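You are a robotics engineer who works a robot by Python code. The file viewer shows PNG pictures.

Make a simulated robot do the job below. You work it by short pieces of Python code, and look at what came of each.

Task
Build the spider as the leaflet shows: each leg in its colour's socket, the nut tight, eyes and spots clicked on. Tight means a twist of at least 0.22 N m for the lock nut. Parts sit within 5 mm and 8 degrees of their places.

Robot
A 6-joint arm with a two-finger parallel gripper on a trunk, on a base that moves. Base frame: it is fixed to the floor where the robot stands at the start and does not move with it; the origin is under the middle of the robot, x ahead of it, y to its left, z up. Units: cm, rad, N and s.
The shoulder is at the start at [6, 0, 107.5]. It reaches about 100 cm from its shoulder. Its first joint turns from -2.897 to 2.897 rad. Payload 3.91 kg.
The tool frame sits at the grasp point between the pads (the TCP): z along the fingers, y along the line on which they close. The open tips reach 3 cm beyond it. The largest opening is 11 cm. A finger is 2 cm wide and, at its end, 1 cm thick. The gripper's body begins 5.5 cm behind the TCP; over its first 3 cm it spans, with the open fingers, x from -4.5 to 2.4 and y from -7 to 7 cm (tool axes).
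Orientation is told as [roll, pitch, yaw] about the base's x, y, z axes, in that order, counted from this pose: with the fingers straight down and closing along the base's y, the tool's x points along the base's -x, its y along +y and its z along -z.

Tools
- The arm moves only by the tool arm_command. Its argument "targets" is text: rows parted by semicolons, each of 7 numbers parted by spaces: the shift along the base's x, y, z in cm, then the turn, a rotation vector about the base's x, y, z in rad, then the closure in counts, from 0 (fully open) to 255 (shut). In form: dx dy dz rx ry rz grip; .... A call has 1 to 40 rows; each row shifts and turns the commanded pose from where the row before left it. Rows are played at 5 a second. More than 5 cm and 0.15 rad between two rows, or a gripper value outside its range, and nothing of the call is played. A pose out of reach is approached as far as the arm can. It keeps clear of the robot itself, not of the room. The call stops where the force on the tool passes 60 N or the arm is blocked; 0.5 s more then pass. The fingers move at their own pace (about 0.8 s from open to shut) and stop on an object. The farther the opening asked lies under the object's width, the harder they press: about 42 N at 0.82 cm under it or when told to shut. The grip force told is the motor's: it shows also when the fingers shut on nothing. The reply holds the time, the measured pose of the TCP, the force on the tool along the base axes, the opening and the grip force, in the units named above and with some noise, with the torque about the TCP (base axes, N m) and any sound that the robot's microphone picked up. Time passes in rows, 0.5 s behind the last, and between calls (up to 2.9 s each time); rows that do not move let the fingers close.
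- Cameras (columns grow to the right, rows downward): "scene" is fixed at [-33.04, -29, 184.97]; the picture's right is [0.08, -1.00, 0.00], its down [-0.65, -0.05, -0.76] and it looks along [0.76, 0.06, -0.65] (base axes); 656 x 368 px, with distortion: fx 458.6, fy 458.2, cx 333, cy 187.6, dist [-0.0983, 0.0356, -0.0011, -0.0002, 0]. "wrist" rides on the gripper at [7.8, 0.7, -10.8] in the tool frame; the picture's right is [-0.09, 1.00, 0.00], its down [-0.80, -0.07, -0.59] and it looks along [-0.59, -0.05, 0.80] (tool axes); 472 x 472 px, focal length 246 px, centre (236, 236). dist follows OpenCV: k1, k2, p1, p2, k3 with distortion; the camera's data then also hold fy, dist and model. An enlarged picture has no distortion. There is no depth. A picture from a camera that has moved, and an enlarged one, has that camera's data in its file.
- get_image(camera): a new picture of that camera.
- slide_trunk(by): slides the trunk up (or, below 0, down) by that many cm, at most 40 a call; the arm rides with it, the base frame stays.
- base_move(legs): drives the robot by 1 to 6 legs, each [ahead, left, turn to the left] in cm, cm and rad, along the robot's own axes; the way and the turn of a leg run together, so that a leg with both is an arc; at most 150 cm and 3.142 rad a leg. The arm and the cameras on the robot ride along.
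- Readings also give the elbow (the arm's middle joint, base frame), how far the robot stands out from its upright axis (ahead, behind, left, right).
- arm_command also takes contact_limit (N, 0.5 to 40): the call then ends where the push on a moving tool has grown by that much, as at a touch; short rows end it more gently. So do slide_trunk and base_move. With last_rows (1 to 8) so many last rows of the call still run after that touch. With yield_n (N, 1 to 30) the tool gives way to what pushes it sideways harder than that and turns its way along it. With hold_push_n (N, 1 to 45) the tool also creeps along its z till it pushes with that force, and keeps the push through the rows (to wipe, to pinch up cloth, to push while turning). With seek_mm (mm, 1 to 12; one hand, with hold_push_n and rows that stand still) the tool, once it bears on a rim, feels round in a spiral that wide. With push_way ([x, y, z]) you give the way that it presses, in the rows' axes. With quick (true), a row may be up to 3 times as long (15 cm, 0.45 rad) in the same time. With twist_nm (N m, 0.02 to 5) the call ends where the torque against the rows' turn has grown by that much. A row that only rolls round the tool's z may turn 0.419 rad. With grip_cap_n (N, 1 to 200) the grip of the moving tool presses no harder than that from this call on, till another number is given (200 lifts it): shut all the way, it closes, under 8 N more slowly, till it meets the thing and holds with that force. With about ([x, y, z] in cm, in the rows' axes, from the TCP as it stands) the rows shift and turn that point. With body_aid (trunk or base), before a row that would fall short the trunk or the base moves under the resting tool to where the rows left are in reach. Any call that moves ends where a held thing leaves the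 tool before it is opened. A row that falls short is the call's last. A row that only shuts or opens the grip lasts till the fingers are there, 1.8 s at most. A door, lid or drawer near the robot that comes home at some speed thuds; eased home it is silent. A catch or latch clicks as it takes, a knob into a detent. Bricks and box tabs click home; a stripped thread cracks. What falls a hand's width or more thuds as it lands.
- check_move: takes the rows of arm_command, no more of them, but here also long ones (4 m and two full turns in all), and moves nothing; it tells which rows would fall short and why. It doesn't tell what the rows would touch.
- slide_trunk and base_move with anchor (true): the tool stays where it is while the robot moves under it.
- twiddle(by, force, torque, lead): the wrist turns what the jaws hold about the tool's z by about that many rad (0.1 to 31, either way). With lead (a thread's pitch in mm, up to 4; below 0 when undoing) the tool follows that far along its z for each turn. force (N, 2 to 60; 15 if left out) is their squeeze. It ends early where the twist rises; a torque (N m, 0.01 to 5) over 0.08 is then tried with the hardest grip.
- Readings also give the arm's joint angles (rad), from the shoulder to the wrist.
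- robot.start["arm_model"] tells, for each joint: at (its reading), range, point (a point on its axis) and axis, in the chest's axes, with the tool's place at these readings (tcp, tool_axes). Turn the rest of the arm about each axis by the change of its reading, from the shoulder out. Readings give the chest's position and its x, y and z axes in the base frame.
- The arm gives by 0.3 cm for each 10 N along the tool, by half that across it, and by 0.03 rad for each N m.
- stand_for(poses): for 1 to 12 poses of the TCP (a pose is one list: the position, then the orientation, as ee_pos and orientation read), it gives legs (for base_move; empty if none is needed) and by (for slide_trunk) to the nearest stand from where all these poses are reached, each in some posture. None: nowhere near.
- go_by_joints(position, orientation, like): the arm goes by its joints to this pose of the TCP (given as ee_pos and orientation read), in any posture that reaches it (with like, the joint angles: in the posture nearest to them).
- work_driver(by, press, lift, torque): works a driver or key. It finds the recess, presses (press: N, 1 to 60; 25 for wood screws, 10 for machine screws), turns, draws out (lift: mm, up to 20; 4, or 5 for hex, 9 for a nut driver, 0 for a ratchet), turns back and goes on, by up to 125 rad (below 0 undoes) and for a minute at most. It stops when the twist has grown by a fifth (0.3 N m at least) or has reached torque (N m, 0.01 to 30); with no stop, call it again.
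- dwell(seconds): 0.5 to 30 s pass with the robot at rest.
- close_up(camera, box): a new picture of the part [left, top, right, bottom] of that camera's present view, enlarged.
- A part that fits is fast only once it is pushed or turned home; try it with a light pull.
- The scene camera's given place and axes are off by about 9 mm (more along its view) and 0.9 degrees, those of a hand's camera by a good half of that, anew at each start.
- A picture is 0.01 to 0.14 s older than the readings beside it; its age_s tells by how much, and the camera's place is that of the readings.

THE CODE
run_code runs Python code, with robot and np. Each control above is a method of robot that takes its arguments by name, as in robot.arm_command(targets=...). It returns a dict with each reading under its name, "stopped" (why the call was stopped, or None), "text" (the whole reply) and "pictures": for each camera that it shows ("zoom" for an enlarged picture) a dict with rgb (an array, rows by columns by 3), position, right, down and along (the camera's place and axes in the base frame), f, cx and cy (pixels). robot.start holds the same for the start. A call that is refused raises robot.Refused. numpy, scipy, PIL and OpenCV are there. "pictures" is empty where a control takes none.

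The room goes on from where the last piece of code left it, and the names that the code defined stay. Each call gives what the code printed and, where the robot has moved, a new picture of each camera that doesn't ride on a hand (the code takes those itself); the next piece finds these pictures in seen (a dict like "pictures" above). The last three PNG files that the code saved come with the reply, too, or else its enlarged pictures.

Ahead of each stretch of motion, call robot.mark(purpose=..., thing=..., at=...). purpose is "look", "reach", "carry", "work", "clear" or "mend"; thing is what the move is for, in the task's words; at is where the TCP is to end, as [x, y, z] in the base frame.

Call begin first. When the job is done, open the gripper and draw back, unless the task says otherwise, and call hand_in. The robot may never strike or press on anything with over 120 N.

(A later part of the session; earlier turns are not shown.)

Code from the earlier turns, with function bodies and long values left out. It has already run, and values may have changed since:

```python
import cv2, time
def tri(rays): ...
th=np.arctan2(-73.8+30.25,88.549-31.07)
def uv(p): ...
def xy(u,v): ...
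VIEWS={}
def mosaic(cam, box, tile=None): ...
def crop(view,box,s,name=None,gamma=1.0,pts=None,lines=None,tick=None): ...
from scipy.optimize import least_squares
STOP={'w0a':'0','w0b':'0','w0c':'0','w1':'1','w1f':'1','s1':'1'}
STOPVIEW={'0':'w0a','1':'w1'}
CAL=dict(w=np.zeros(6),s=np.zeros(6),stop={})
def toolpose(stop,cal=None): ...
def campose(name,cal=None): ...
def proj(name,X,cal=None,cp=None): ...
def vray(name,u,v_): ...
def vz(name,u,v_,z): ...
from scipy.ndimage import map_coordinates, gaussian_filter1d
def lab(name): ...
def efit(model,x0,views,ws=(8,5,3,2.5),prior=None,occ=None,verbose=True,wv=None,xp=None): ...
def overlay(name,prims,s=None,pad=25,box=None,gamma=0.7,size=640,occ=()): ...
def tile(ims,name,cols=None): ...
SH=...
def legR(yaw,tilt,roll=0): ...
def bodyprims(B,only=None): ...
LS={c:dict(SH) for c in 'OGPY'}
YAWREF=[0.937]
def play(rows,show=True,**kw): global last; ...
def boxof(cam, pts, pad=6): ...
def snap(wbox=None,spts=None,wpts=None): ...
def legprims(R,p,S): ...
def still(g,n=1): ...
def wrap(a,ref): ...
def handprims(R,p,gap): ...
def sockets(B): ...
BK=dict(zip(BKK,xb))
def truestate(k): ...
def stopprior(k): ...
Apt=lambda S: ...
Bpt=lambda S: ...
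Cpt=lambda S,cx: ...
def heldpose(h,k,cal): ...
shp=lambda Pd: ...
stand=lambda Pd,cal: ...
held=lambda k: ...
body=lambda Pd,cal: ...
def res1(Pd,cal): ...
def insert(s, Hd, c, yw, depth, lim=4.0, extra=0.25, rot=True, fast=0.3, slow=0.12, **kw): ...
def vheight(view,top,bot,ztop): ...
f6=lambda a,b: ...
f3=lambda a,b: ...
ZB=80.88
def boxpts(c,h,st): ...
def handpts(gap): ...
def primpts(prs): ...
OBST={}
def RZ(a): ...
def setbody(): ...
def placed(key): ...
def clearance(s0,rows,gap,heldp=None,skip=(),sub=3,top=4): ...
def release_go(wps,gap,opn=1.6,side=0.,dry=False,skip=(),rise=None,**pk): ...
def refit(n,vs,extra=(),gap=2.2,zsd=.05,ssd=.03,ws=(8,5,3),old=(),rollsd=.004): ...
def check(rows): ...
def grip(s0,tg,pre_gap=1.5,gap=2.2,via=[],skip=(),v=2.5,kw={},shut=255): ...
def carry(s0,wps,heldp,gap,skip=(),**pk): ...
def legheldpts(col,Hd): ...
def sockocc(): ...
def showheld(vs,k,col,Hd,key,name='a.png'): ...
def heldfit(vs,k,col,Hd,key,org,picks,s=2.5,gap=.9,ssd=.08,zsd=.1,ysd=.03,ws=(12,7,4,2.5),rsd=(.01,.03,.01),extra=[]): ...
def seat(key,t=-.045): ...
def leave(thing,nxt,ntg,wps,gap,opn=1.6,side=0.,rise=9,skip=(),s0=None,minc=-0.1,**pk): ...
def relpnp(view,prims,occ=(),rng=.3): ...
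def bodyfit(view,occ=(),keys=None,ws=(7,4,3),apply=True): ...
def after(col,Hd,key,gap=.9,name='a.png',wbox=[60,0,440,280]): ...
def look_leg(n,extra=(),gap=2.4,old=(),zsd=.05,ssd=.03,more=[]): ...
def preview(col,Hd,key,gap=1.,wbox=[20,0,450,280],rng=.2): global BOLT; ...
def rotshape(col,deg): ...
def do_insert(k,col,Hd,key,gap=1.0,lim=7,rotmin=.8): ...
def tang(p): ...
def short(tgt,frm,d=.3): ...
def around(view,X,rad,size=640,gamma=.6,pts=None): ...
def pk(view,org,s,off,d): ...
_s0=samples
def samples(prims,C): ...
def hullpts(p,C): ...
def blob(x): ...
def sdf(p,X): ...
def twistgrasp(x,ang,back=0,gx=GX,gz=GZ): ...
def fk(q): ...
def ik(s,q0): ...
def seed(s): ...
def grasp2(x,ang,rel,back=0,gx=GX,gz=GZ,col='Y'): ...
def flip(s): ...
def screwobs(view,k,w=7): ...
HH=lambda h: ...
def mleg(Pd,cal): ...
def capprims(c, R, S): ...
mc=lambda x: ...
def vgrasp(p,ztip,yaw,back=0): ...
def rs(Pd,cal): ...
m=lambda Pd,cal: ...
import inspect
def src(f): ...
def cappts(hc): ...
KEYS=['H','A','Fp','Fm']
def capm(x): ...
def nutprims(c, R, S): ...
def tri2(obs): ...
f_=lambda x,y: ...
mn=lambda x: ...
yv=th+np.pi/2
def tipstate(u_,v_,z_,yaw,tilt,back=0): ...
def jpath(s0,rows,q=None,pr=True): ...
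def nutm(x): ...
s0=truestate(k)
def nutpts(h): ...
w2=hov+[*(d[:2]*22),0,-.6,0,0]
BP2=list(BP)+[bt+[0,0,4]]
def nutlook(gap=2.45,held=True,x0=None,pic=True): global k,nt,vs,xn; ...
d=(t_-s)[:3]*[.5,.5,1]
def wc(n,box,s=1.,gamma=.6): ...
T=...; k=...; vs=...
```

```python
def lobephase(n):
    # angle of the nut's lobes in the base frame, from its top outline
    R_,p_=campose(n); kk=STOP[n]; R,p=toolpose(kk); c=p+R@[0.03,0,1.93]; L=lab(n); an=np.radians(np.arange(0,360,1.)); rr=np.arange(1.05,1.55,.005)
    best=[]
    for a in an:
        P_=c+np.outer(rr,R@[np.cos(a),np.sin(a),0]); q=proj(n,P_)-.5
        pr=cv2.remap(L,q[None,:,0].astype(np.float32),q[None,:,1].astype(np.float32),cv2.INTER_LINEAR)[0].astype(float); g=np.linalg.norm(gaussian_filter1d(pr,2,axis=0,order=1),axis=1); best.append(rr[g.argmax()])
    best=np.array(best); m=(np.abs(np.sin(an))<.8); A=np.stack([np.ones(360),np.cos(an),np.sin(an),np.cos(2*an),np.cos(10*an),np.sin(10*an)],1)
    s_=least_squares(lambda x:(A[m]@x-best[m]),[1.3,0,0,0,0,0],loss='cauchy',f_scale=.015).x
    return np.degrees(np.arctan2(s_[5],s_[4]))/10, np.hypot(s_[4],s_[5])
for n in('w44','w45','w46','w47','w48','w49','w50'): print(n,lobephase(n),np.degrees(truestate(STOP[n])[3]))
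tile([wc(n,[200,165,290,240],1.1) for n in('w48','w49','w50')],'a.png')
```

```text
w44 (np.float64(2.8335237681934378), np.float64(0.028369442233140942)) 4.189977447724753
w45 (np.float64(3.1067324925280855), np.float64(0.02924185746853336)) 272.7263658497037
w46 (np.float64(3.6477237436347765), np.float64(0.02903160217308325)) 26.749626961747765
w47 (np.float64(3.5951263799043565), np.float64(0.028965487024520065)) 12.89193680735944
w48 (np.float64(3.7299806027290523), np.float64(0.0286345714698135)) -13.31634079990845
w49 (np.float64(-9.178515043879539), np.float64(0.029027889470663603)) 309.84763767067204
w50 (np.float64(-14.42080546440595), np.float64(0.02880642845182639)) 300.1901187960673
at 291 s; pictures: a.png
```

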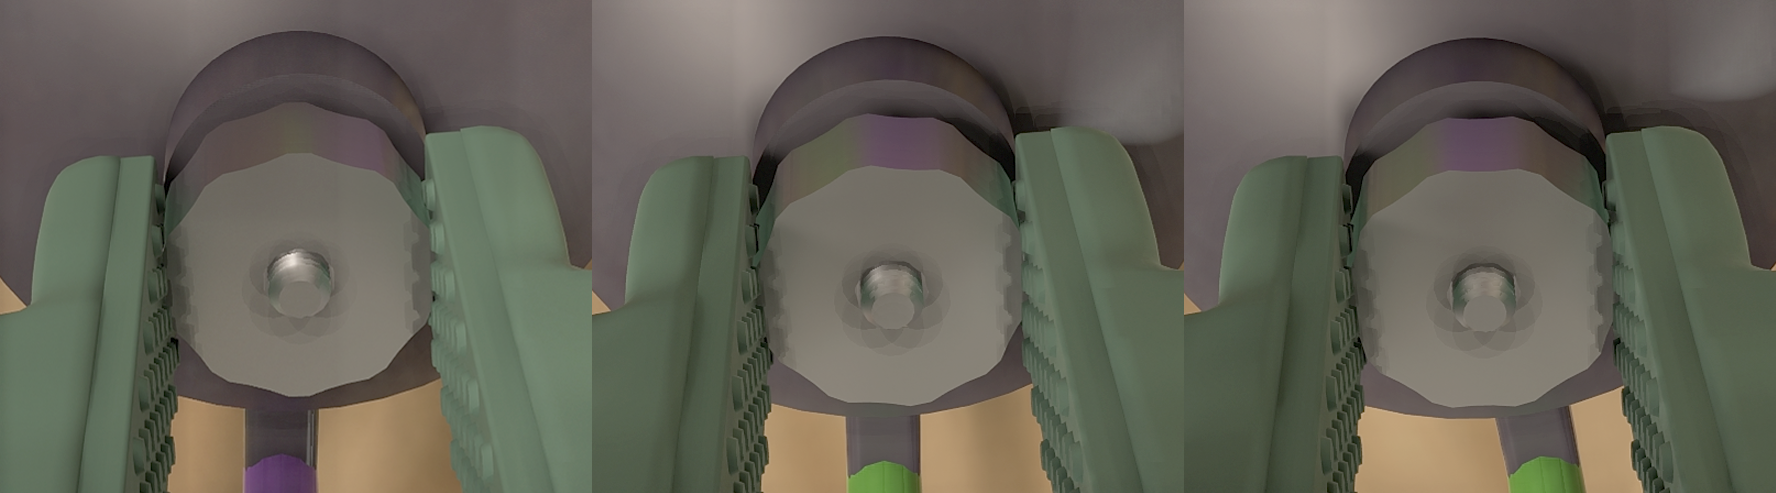

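```python
r=play([[0,0,-.08,0,0,-.005,255]]+still(255,1)); T0=r['wrist_torque'][2]
r=play([[0,0,0,0,0,-.02,255]]*16,twist_nm=0.28)
vs=snap(wbox=[190,160,300,245],spts=BP2); k=STOP[vs[0]]; CAL['stop'][k]=stopprior(k)[1]
_=bodyfit(vs[1],keys=KEYS,ws=(14,9,6,4,3))
for n in('w50',vs[0]): ph=lobephase(n)[0]; yy=np.degrees(truestate(STOP[n])[3]); print(n,ph,yy,'nut yaw',yy-ph)
tile([wc(n,[200,165,290,240],1.1) for n in('w50',vs[0])],'a.png')
```

```text
t 291.4 stop None ee [58.32, -25.15, 95.2] [0.0, -0.008, -1.044] F [-0.6, -2.7, 2.5] T [0.04, -0.02, -0.09] gap 2.43 41.8 q [-0.365, 0.747, 0.0, 1.515, -0.007, 0.883, 2.351] ["joints allow a turn about the tool's z of: [0.524, -5.236]"]
t 292.4 stop stopped in row 3: the torque grew by the amount asked; the commanded pose is now the measured one ee [58.32, -25.15, 95.2] [0.001, -0.01, -1.061] F [-1.3, -1.5, -0.8] T [0.07, -0.02, -0.05] gap 2.43 42.4 q [-0.365, 0.747, 0.0, 1.515, -0.009, 0.887, 2.368] ["joints allow a turn about the tool's z of: [0.524, -5.236]", 'stopped in row 3: the torque grew by the amount asked; the commanded pose is now the measured one']
snap ['w51', 's51']
  fit {'s51': (159, 0.19)}
  body shift s51 [0.001 0.002] -0.0009283979233235129
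w50 -14.42080546440595 300.1901187960673 nut yaw 314.6109242604732
w51 -14.441732626426159 299.223231540356 nut yaw 313.66496416678217
at 292 s; pictures: scene, a.png
```

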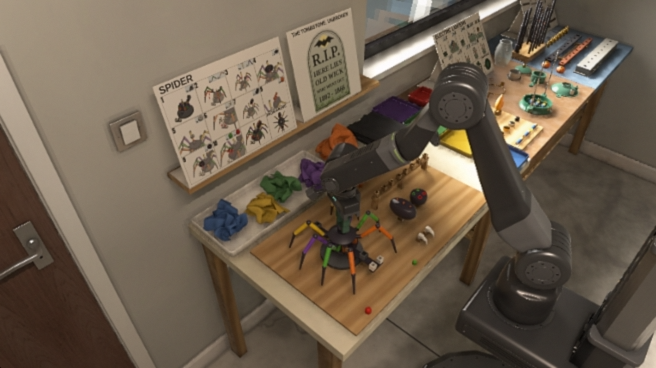

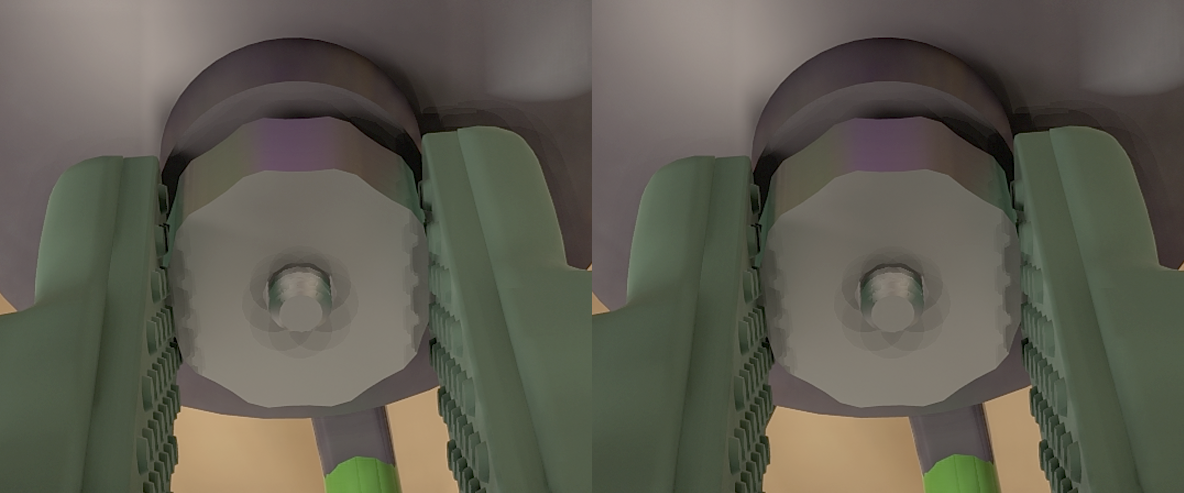

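```python
def nutstat():
    global vs,k
    vs=snap(wbox=[190,160,300,245],spts=BP2); k=STOP[vs[0]]; CAL['stop'][k]=stopprior(k)[1]
    _=bodyfit(vs[1],keys=KEYS,ws=(14,9,6,4,3))
    n=vs[0]; ph=lobephase(n)[0]; yy=np.degrees(truestate(STOP[n])[3]); print(n,'phase',round(ph,2),'tool yaw',round(yy,2),'nut yaw',round(yy-ph,2))
r=play([[0,0,-.02,0,0,-.01,255]]*10,twist_nm=0.45); nutstat()
tile([wc(n,[200,165,290,240],1.1) for n in('w51',vs[0])],'a.png')
```

```text
t 296.1 stop None ee [58.24, -25.16, 95.06] [0.0, -0.008, -1.146] F [2.1, -0.7, 4.4] T [-0.02, 0.06, 0.34] gap 2.44 42.0 q [-0.365, 0.747, 0.0, 1.513, -0.007, 0.887, 2.452] ["joints allow a turn about the tool's z of: [0.524, -5.411]"]
snap ['w52', 's52']
  fit {'s52': (159, 0.18)}
  body shift s52 [-0.     0.003] -0.06164671775831019
w52 phase -14.95 tool yaw 294.43 nut yaw 309.38
at 296 s; pictures: scene, a.png
```

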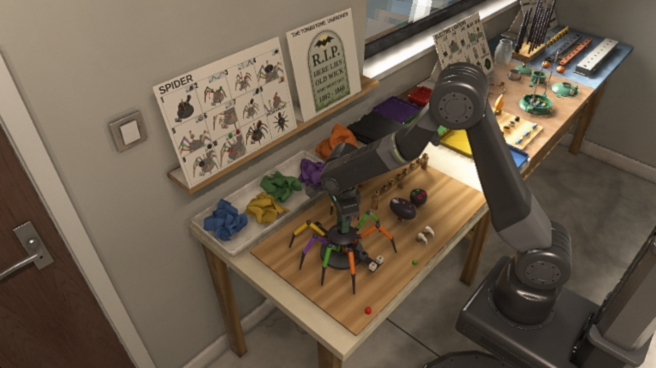

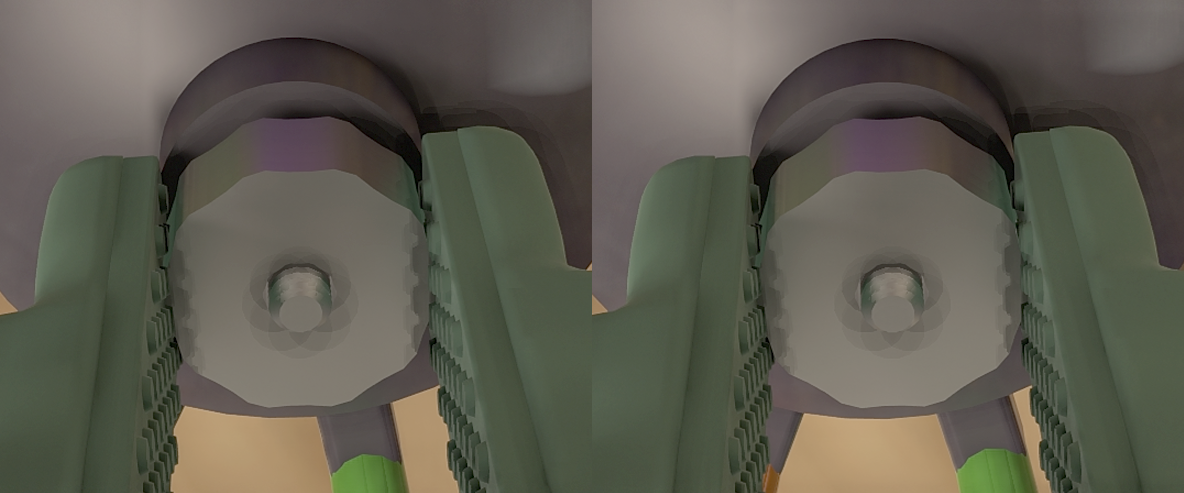

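```python
r=robot.dwell(seconds=0.5); print(r['wrist_torque'],r['wrist_force'],r['orientation'])
Xf=np.array([65.9,-49.6,83.])
VIEWS['sFg']=mosaic('scene',boxof('scene',[Xf+[a,b,c_] for a in(-6,6) for b in(-6,6) for c_ in(-2,3)])); STOP['sFg']=k
def seenin(X,rad,size=480,mg=20,gamma=.6):
    ims=[];ns=[]
    for n in VIEWS:
        if n[0]=='w' and n in STOP and STOP[n] in STOPVIEW:
            R_,p_=campose(n); d=(X-p_)@R_[:,2]; q=proj(n,X); Hh,W=VIEWS[n]['rgb'].shape[:2]
            if 1<d<50 and mg<q[0]<W-mg and mg<q[1]<Hh-mg: print(n,round(d,1),np.round(p_,1),end=' '); ims.append(around(n,X,rad,size=size,gamma=gamma)); ns.append(n)
    return ims,ns
ims,ns=seenin(Xf,5)
tile(ims,'a.png',4); around('sFg',Xf,5,size=1000).save('b.png')
```

```text
[-0.03, 0.04, 0.27] [1.2, -1.2, 5.2] [0.001, -0.008, -1.149]
w1 33.4 [ 44.7 -34.4 122.5] w1 org [43, 250] s 1.0909
w1r 33.4 [ 44.7 -34.4 122.5] w1r org [8, 42] s 6.6667
w6 34.1 [ 95.1 -59.8  98.7] w6 org [942, 1277] s 1.1163
w9 30.9 [ 98.8 -46.8 104. ] w9 org [2294, 947] s 1.0084
w11 32.3 [ 58.6 -28.7 108.2] w11 org [1602, 1245] s 1.0526
w12 31.6 [ 58.1 -28.8 107.1] w12 org [1220, 1268] s 1.03
w13 30.3 [ 58.2 -28.9 105.7] w13 org [1225, 1303] s 0.9917
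w19 29.0 [ 56.8 -24.7 105.7] w19 org [61, 1219] s 0.9486
w21 34.3 [ 97.1 -73.8  99.8] w21 org [2301, 1229] s 1.1215
sFg org [225, 92] s 5.1546
at 297 s; pictures: scene, a.png, b.png
```

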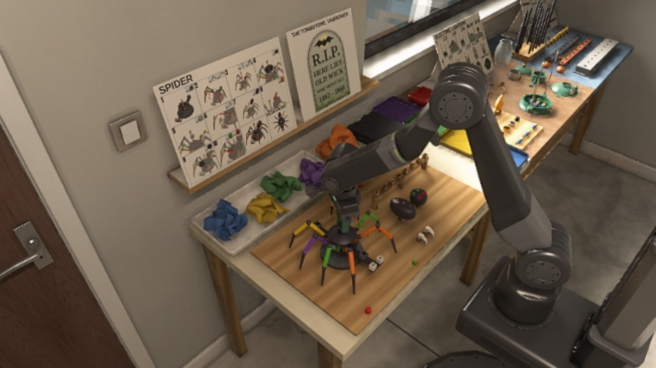

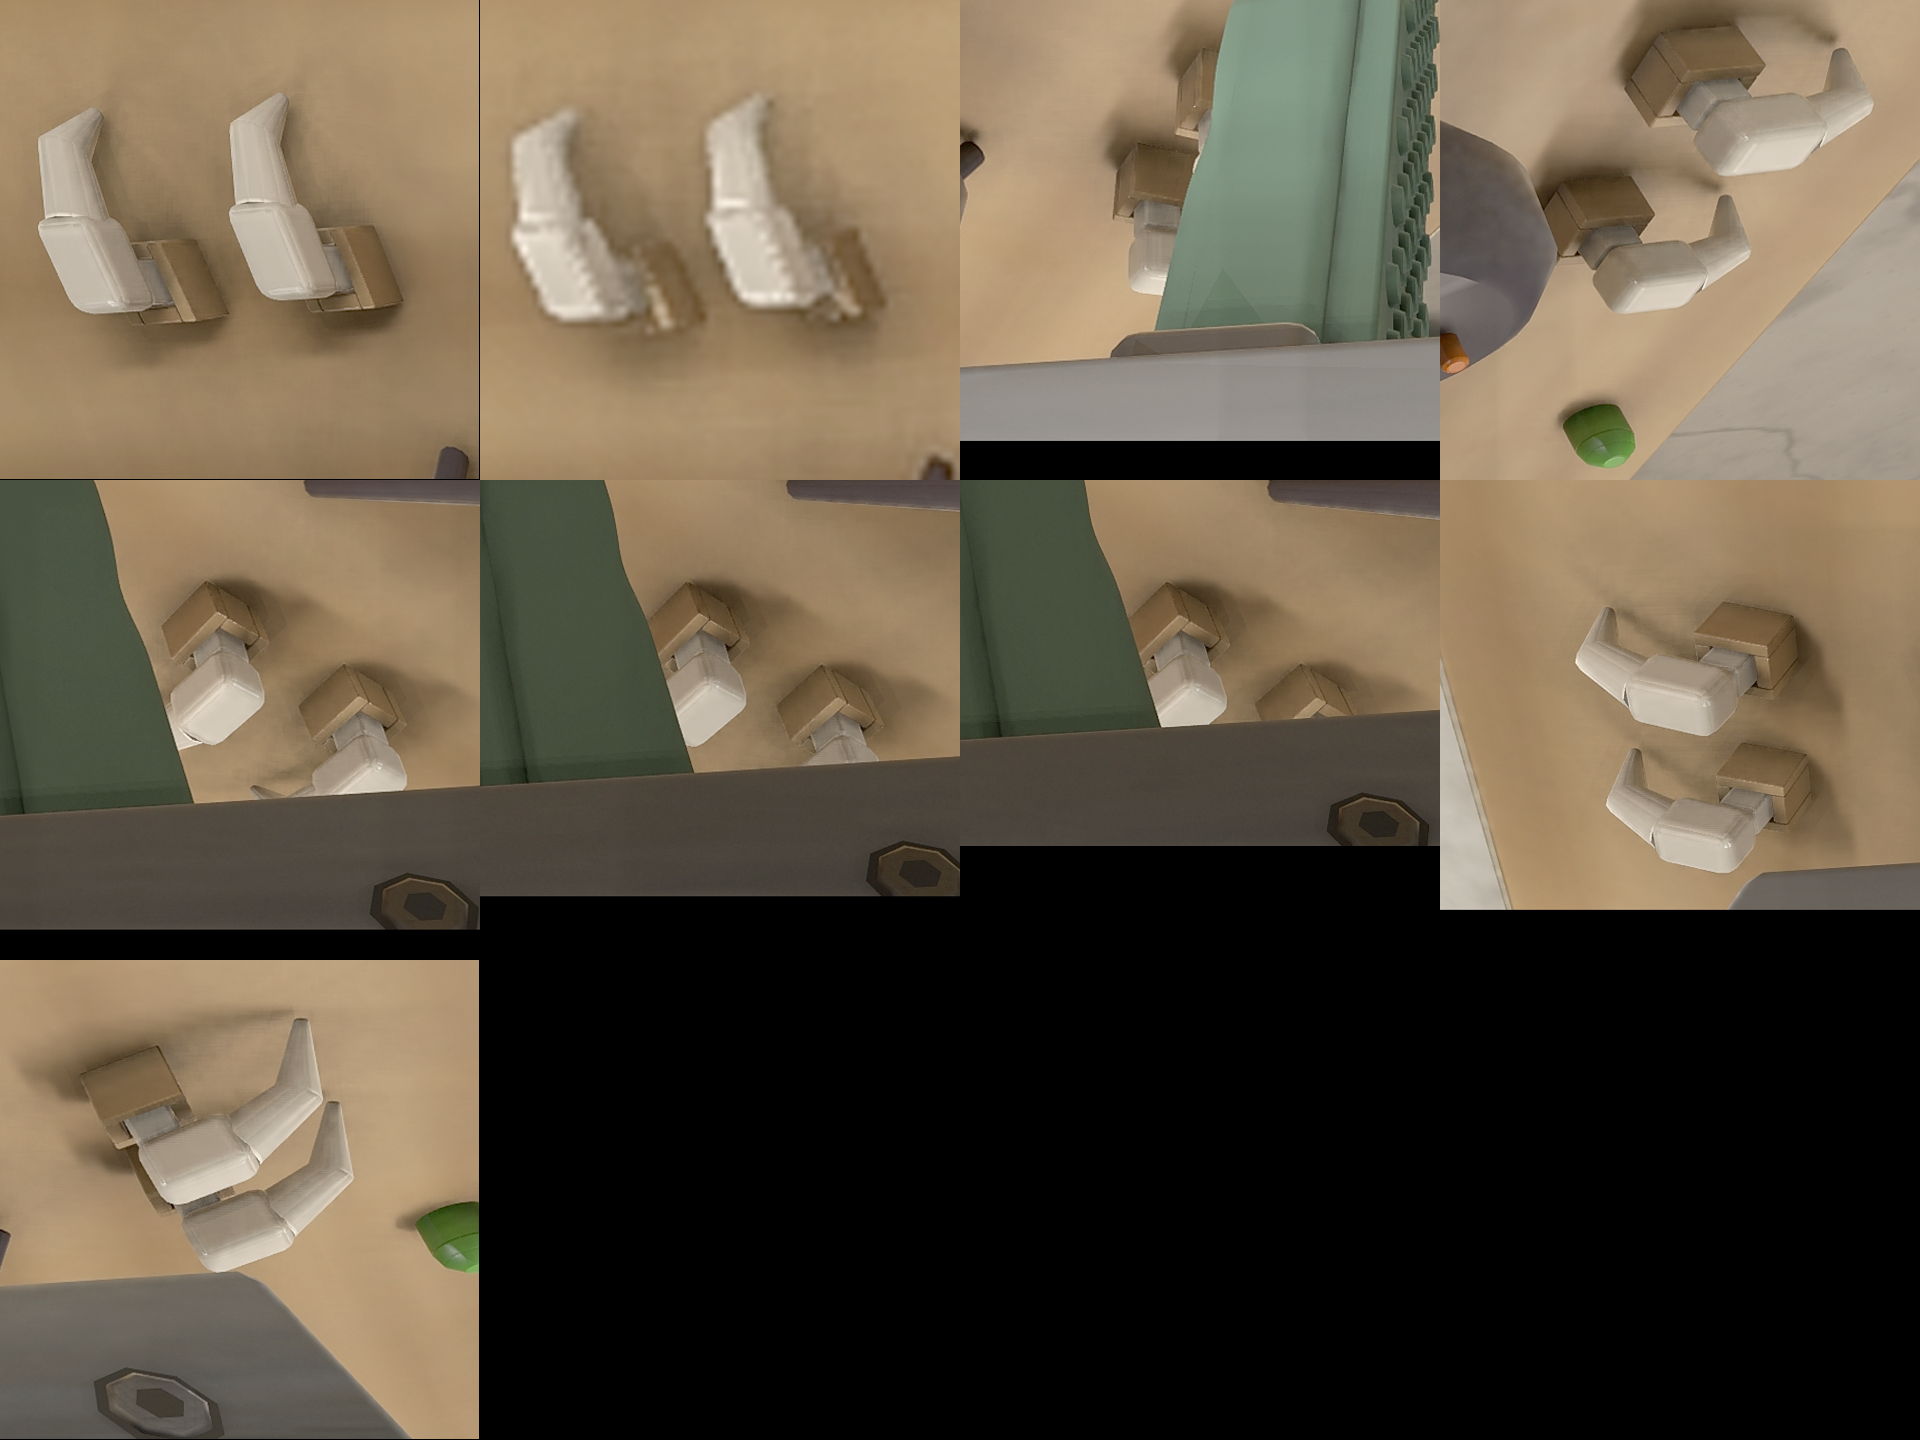

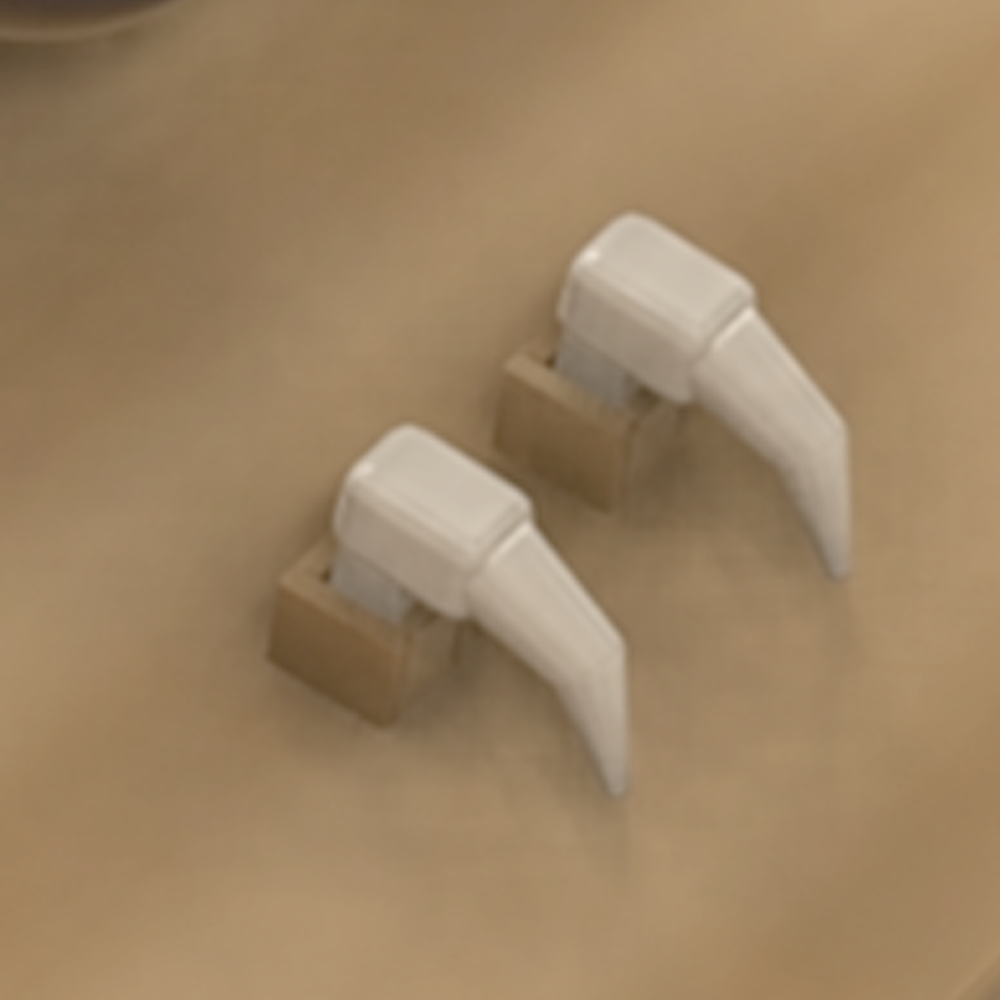

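```python
cS=lambda x,y:vray('sFg',225+x/5.1546,92+y/5.1546); c21=lambda x,y:vray('w21',2301+x/1.1215,1229+y/1.1215); c9=lambda x,y:vray('w9',2294+x/1.0084,947+y/1.0084)
T1,e=tri([cS(440,490),c21(240,272),c9(212,280)]); print(T1,e)
P1,e=tri([cS(617,795),c21(333,142),c9(286,196)]); print(P1,e)
T2,e=tri([cS(662,275),c21(200,205),c9(322,137)]); print(T2,e)
P2,e=tri([cS(838,575),c21(301,59),c9(401,48)]); print(P2,e)
for q in((385,725),(268,658),(610,512),(492,445)): P_=vz('sFg',225+q[0]/5.1546,92+q[1]/5.1546,ZB); print(P_,uv(P_))
print(uv(T1),uv(P1),uv(T2),uv(P2)); print(SH); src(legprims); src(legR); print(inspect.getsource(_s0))
```

```text
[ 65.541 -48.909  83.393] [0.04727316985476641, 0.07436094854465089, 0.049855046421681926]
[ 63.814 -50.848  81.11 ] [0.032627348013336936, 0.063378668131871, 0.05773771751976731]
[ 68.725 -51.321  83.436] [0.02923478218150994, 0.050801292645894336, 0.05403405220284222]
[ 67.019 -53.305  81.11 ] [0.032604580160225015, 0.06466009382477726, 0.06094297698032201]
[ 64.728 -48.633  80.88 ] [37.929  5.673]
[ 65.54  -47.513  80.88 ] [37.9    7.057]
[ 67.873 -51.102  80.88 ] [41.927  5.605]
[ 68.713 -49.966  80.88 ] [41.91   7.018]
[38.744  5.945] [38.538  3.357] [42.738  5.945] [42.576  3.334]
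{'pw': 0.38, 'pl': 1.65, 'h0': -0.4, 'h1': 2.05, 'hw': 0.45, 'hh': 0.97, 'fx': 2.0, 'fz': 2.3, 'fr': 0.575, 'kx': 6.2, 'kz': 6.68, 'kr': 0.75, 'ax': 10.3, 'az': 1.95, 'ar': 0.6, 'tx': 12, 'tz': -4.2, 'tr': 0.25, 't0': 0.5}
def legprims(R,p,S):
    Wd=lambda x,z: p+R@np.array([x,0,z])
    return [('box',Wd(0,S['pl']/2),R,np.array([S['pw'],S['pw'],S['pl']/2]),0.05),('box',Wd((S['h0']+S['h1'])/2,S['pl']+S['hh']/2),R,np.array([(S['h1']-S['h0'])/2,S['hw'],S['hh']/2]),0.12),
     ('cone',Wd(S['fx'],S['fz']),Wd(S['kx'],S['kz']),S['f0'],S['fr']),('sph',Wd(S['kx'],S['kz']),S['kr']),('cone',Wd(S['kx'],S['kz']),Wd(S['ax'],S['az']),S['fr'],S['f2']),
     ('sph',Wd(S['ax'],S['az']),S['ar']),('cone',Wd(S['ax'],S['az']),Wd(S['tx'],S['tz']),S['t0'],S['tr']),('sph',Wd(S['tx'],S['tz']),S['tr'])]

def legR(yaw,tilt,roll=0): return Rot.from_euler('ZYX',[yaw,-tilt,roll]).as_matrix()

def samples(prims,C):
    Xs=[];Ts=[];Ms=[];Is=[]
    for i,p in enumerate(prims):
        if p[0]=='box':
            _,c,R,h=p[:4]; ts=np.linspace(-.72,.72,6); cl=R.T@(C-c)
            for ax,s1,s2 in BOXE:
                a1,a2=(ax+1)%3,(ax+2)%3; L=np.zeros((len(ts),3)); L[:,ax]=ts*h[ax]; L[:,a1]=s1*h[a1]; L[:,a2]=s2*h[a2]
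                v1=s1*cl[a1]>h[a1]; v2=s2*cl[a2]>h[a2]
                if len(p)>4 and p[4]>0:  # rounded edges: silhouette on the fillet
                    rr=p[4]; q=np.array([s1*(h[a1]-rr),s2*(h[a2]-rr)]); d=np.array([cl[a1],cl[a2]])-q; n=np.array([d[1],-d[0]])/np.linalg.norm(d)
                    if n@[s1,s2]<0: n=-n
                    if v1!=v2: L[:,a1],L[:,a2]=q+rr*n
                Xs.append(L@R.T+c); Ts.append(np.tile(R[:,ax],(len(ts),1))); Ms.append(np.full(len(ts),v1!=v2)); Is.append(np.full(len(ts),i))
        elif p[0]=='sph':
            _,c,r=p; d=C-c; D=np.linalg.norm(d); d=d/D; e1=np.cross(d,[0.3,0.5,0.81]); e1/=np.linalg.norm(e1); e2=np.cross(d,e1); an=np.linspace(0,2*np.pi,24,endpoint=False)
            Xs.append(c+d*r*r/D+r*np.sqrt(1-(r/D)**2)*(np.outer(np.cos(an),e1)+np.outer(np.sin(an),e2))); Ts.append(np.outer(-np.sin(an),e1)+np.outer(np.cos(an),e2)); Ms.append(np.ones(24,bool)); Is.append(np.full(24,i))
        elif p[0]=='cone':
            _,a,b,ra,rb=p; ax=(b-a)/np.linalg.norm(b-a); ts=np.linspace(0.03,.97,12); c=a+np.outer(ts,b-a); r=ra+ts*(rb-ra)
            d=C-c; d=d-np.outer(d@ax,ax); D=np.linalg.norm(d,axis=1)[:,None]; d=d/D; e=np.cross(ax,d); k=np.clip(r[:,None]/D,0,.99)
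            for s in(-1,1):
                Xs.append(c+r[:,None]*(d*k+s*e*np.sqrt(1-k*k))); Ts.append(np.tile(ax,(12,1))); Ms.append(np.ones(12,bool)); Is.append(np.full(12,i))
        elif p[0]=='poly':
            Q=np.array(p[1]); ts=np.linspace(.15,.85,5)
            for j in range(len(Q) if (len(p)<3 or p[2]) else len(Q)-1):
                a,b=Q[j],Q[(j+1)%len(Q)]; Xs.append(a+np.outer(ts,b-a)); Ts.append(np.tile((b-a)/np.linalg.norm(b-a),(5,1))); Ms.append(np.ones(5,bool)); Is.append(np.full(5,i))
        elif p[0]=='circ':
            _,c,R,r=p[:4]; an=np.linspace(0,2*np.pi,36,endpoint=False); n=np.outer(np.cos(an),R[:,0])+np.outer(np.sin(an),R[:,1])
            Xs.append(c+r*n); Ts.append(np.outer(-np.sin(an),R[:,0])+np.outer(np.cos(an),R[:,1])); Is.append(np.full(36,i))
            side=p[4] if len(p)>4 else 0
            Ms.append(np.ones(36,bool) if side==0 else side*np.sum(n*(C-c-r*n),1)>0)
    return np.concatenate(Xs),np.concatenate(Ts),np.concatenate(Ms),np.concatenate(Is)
at 297 s; pictures: none, as the robot has not moved
```

```python
SF=dict(pw=.38,pl=1.5,h0=-.45,h1=1.25,hw=.6,hh=1.05,ax=1.2,az=2.0,ar=.48,bx=2.5,bz=1.45,br=.4,tx=3.0,tz=.22,tr=.12)
def fangprims(R,p,S):
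    Wd=lambda x,z: p+R@np.array([x,0,z])
    return [('box',Wd(0,S['pl']/2),R,np.array([S['pw'],S['pw'],S['pl']/2]),0.05),('box',Wd((S['h0']+S['h1'])/2,S['pl']+S['hh']/2),R,np.array([(S['h1']-S['h0'])/2,S['hw'],S['hh']/2]),0.18),
      ('cone',Wd(S['ax'],S['az']),Wd(S['bx'],S['bz']),S['ar'],S['br']),('cone',Wd(S['bx'],S['bz']),Wd(S['tx'],S['tz']),S['br'],S['tr'])]
def standprim(x,y,yaw,hw,hh): return ('box',np.array([x,y,ZB+hh/2]),RZ(yaw),np.array([hw,hw,hh/2]),0.03)
FKEY=['pl','h0','h1','hw','hh','az','ar','bx','bz','br','tx','tz','tr']
def fangsm(x):
    S=dict(SF,**dict(zip(FKEY,x[16:]))); o=[]
    for i in(0,1):
        a=x[5*i:5*i+5]; o+=fangprims(legR(a[2],a[3],a[4]),np.array([a[0],a[1],ZB]),S)+[standprim(x[10+2*i],x[11+2*i],th,x[14],x[15])]
    return o
f1=xy(38.72,6.36)[:2]; f2=xy(42.72,6.36)[:2]
x0=np.r_[f1,th-np.pi/2-.06,0,0,f2,th-np.pi/2-.06,0,0,f1,f2,.73,1.1,[SF[a] for a in FKEY]]
FV=['sFg','w1','w9','w19','w21']
xf=efit(fangsm,x0,FV,ws=(8,6,4,3),prior=[.2,.2,.05,.05,.03]*2+[.2]*4+[.03,.2]+[.2]*len(FKEY))
print(xf[:16],dict(zip(FKEY,np.round(xf[16:],2))))
tile([overlay(n,fangsm(xf),size=620) for n in FV],'a.png',3)
```

```text
fit {'sFg': (152, 0.45), 'w1': (171, 0.42), 'w9': (124, 0.45), 'w19': (159, 0.25), 'w21': (143, 1.41)}
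[ 65.816 -48.645  -2.265   0.003   0.098  69.01  -51.112  -2.272   0.002   0.106  65.605 -48.493  68.782 -50.945   0.725   1.186] {'pl': np.float64(1.76), 'h0': np.float64(-0.34), 'h1': np.float64(1.31), 'hw': np.float64(0.58), 'hh': np.float64(1.08), 'az': np.float64(2.26), 'ar': np.float64(0.52), 'bx': np.float64(2.37), 'bz': np.float64(1.72), 'br': np.float64(0.39), 'tx': np.float64(2.98), 'tz': np.float64(0.23), 'tr': np.float64(0.13)}
at 297 s; pictures: a.png
```

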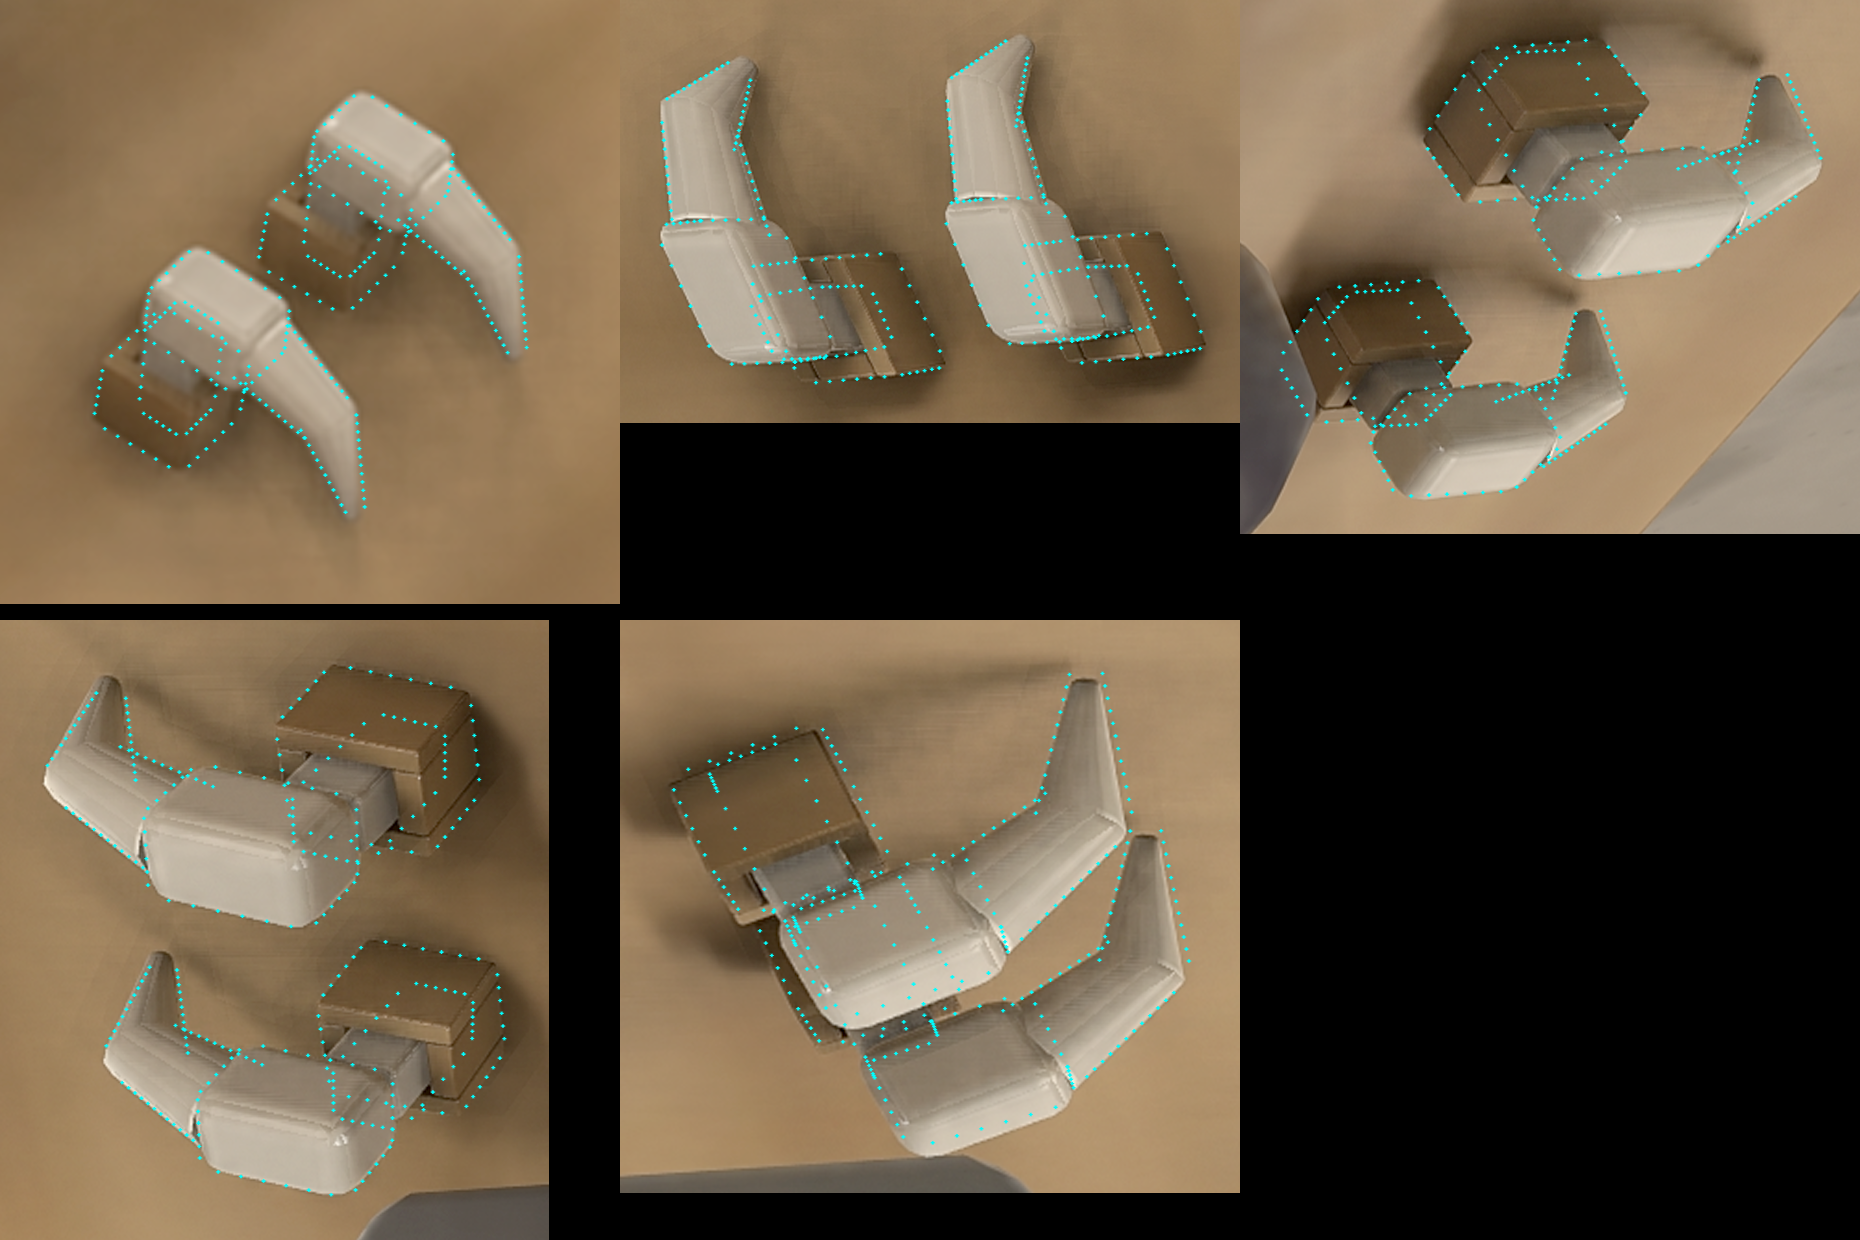

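```python
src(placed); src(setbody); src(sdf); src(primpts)
LEGK=[a+b for a in 'OGPY' for b in 'pm']
VIEWS['sAll']=mosaic('scene',boxof('scene',[np.array([BK['x']+a,BK['y']+b,c_]) for a in(-16,16) for b in(-16,16) for c_ in(81,94)])); STOP['sAll']=k
LP={}
for key in LEGK:
    c,yw_,_,_=sockets(BK)[key]; m=lambda x:legprims(legR(x[0],x[1],x[2]),c+[0,0,x[3]],SH)[2:]
    x=efit(m,[yw_,0,0,-1.6],['sAll'],ws=(8,5,3),prior=[.05,.05,.02,.05],verbose=False,occ={'sAll':handprims(*toolpose(k),2.45)}); LP[key]=x; print(key,np.round(np.degrees([x[0]-yw_,x[1],x[2]]),1),round(x[3],2))
overlay('sAll',[p for key in LEGK for p in legprims(legR(*LP[key][:3]),sockets(BK)[key][0]+[0,0,LP[key][3]],SH)[2:]],size=1500).save('a.png')
```

```text
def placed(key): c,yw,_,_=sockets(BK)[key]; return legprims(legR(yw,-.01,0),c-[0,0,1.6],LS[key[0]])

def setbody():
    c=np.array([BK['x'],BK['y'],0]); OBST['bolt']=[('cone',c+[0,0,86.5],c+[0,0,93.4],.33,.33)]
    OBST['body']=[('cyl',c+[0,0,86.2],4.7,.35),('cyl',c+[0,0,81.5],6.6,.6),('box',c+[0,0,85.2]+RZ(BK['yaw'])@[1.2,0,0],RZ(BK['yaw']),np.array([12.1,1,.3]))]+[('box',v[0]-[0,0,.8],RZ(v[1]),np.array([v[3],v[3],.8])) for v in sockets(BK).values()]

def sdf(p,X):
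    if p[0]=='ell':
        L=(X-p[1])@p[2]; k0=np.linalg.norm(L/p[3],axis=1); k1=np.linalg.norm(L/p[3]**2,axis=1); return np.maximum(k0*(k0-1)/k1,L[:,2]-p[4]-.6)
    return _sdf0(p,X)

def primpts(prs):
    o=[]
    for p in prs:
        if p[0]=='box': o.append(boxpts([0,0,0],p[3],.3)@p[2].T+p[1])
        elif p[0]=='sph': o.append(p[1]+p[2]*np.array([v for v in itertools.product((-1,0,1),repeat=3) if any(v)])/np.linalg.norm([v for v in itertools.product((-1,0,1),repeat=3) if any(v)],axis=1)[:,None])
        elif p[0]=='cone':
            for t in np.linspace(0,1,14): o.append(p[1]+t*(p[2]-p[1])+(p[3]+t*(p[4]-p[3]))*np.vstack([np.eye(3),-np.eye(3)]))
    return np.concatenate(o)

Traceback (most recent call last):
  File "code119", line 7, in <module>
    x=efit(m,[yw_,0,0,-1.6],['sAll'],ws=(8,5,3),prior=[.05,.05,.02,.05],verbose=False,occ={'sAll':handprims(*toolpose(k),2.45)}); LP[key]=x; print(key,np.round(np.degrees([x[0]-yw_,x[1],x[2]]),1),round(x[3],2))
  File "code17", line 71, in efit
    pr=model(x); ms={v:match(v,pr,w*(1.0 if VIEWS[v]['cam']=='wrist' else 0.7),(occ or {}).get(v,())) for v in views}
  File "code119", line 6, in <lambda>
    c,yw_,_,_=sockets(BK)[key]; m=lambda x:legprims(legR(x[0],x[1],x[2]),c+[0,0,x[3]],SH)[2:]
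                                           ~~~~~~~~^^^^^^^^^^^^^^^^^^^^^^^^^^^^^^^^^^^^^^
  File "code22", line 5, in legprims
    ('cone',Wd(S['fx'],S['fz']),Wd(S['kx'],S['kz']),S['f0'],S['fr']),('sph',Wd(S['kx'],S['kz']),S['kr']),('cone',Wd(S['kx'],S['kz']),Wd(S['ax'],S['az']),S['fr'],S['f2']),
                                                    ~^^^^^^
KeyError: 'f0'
at 297 s; pictures: 1597_zoom.png, 1598_zoom.png, 1599_zoom.png
```

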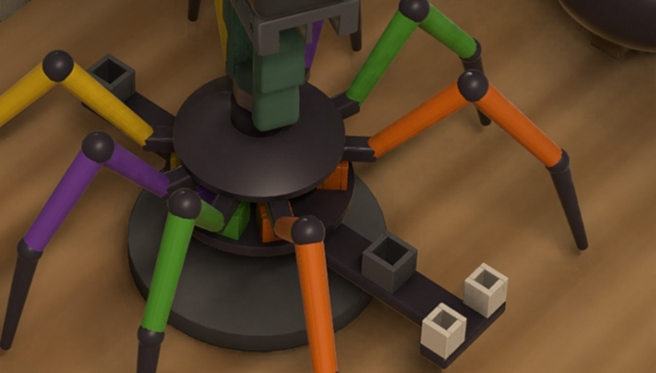

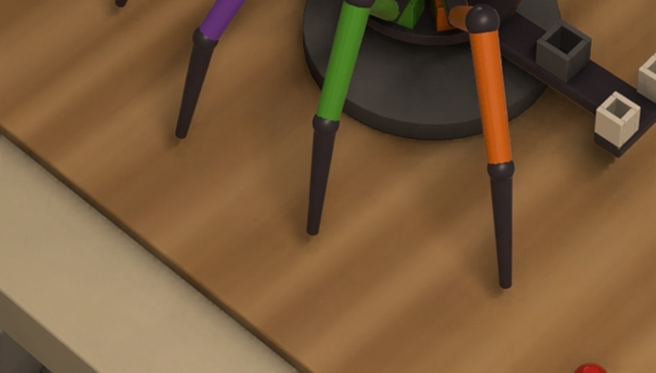

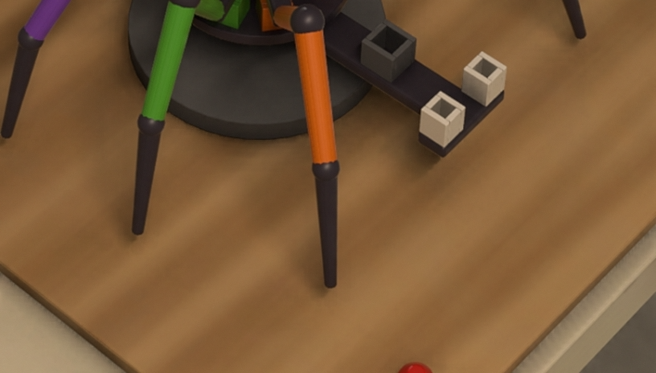

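```python
for key in LEGK:
    c,yw_,_,_=sockets(BK)[key]; m=lambda x:legprims(legR(x[0],x[1],x[2]),c+[0,0,x[3]],LS[key[0]])[2:]
    x=efit(m,[yw_,0,0,-1.6],['sAll'],ws=(10,6,4,3),prior=[.05,.05,.02,.05],verbose=False,occ={'sAll':handprims(*toolpose(k),2.45)}); LP[key]=x; print(key,np.round(np.degrees([x[0]-yw_,x[1],x[2]]),1),round(x[3],2))
overlay('sAll',[p for key in LEGK for p in legprims(legR(*LP[key][:3]),sockets(BK)[key][0]+[0,0,LP[key][3]],LS[key[0]])[2:]],size=1500).save('a.png')
```

```text
Op [ 0.3 -0.6  0.2] -1.58
Om [ 0.2 -0.1 -0. ] -1.61
Gp [-0.3  1.6  0. ] -1.51
Gm [-0.   2.8  0.5] -1.99
Pp [ 0.6  0.4 -0.5] -1.6
Pm [-0.4 -0.3 -0.3] -1.63
Yp [ 0.2 -0.4 -0.6] -1.61
Ym [-0.4 -0.7 -0.2] -1.64
at 297 s; pictures: a.png
```

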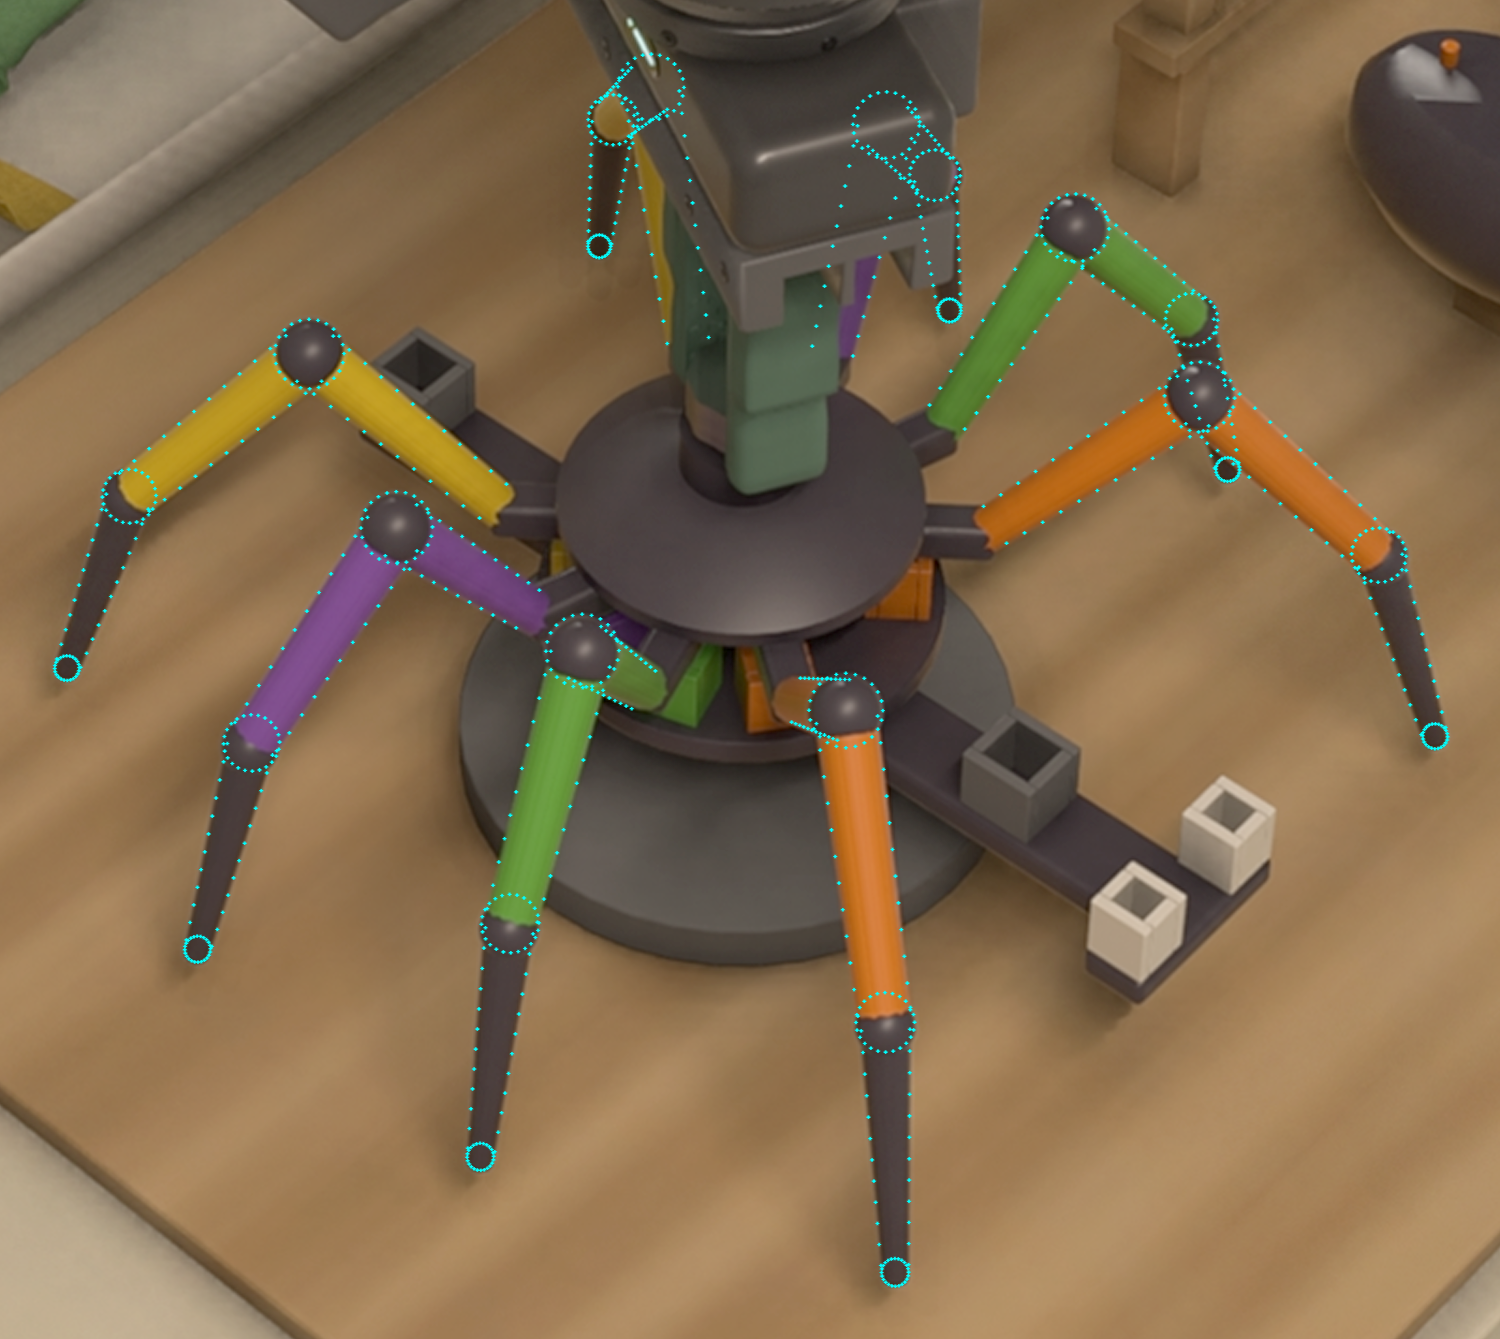

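```python
for key in LEGK: OBST[key]=legprims(legR(*LP[key][:3]),sockets(BK)[key][0]+[0,0,LP[key][3]],LS[key[0]])
OBST['nut']=[('cyl',np.array([BK['x'],BK['y'],92.75]),1.35,.9)]
fp=fangsm(xf); OBST['fang1']=fp[1:5]; OBST['fang2']=fp[6:10]
fw=np.array([np.cos(th-np.pi/2),np.sin(th-np.pi/2),0])
g1=np.r_[xf[10:12],0]+.5*fw; tgF=vgrasp(g1,82.65,yv); preF=vgrasp(g1,82.65,yv,4)
s0=truestate(k); s0[3]=wrap(s0[3]); print(s0); YAWREF[0]=s0[3]
d=(s0-preF)[:2]; d/=np.linalg.norm(d)
w2=preF+[*(d*6),0,-.25,0,0]; w2[2]=98.5
r=leave('nut','fang',tgF,[w2,preF],2.6,opn=3.6,rise=4.5,s0=s0,blend=[2.5,6],vend=.3)
vs=snap(wbox=[110,60,380,280],spts=[Xf+[a,b,c_] for a in(-5,5) for b in(-5,5) for c_ in(-2,7)]); k=STOP[vs[0]]; CAL['stop'][k]=stopprior(k)[1]
tile([overlay(vs[0],fangsm(xf),size=1100,pad=50),overlay(vs[1],fangsm(xf),size=800)],'a.png')
```

```text
Traceback (most recent call last):
  File "code121", line 6, in <module>
    s0=truestate(k); s0[3]=wrap(s0[3]); print(s0); YAWREF[0]=s0[3]
                           ~~~~^^^^^^^
TypeError: wrap() missing 1 required positional argument: 'ref'
at 297 s; pictures: none, as the robot has not moved
```

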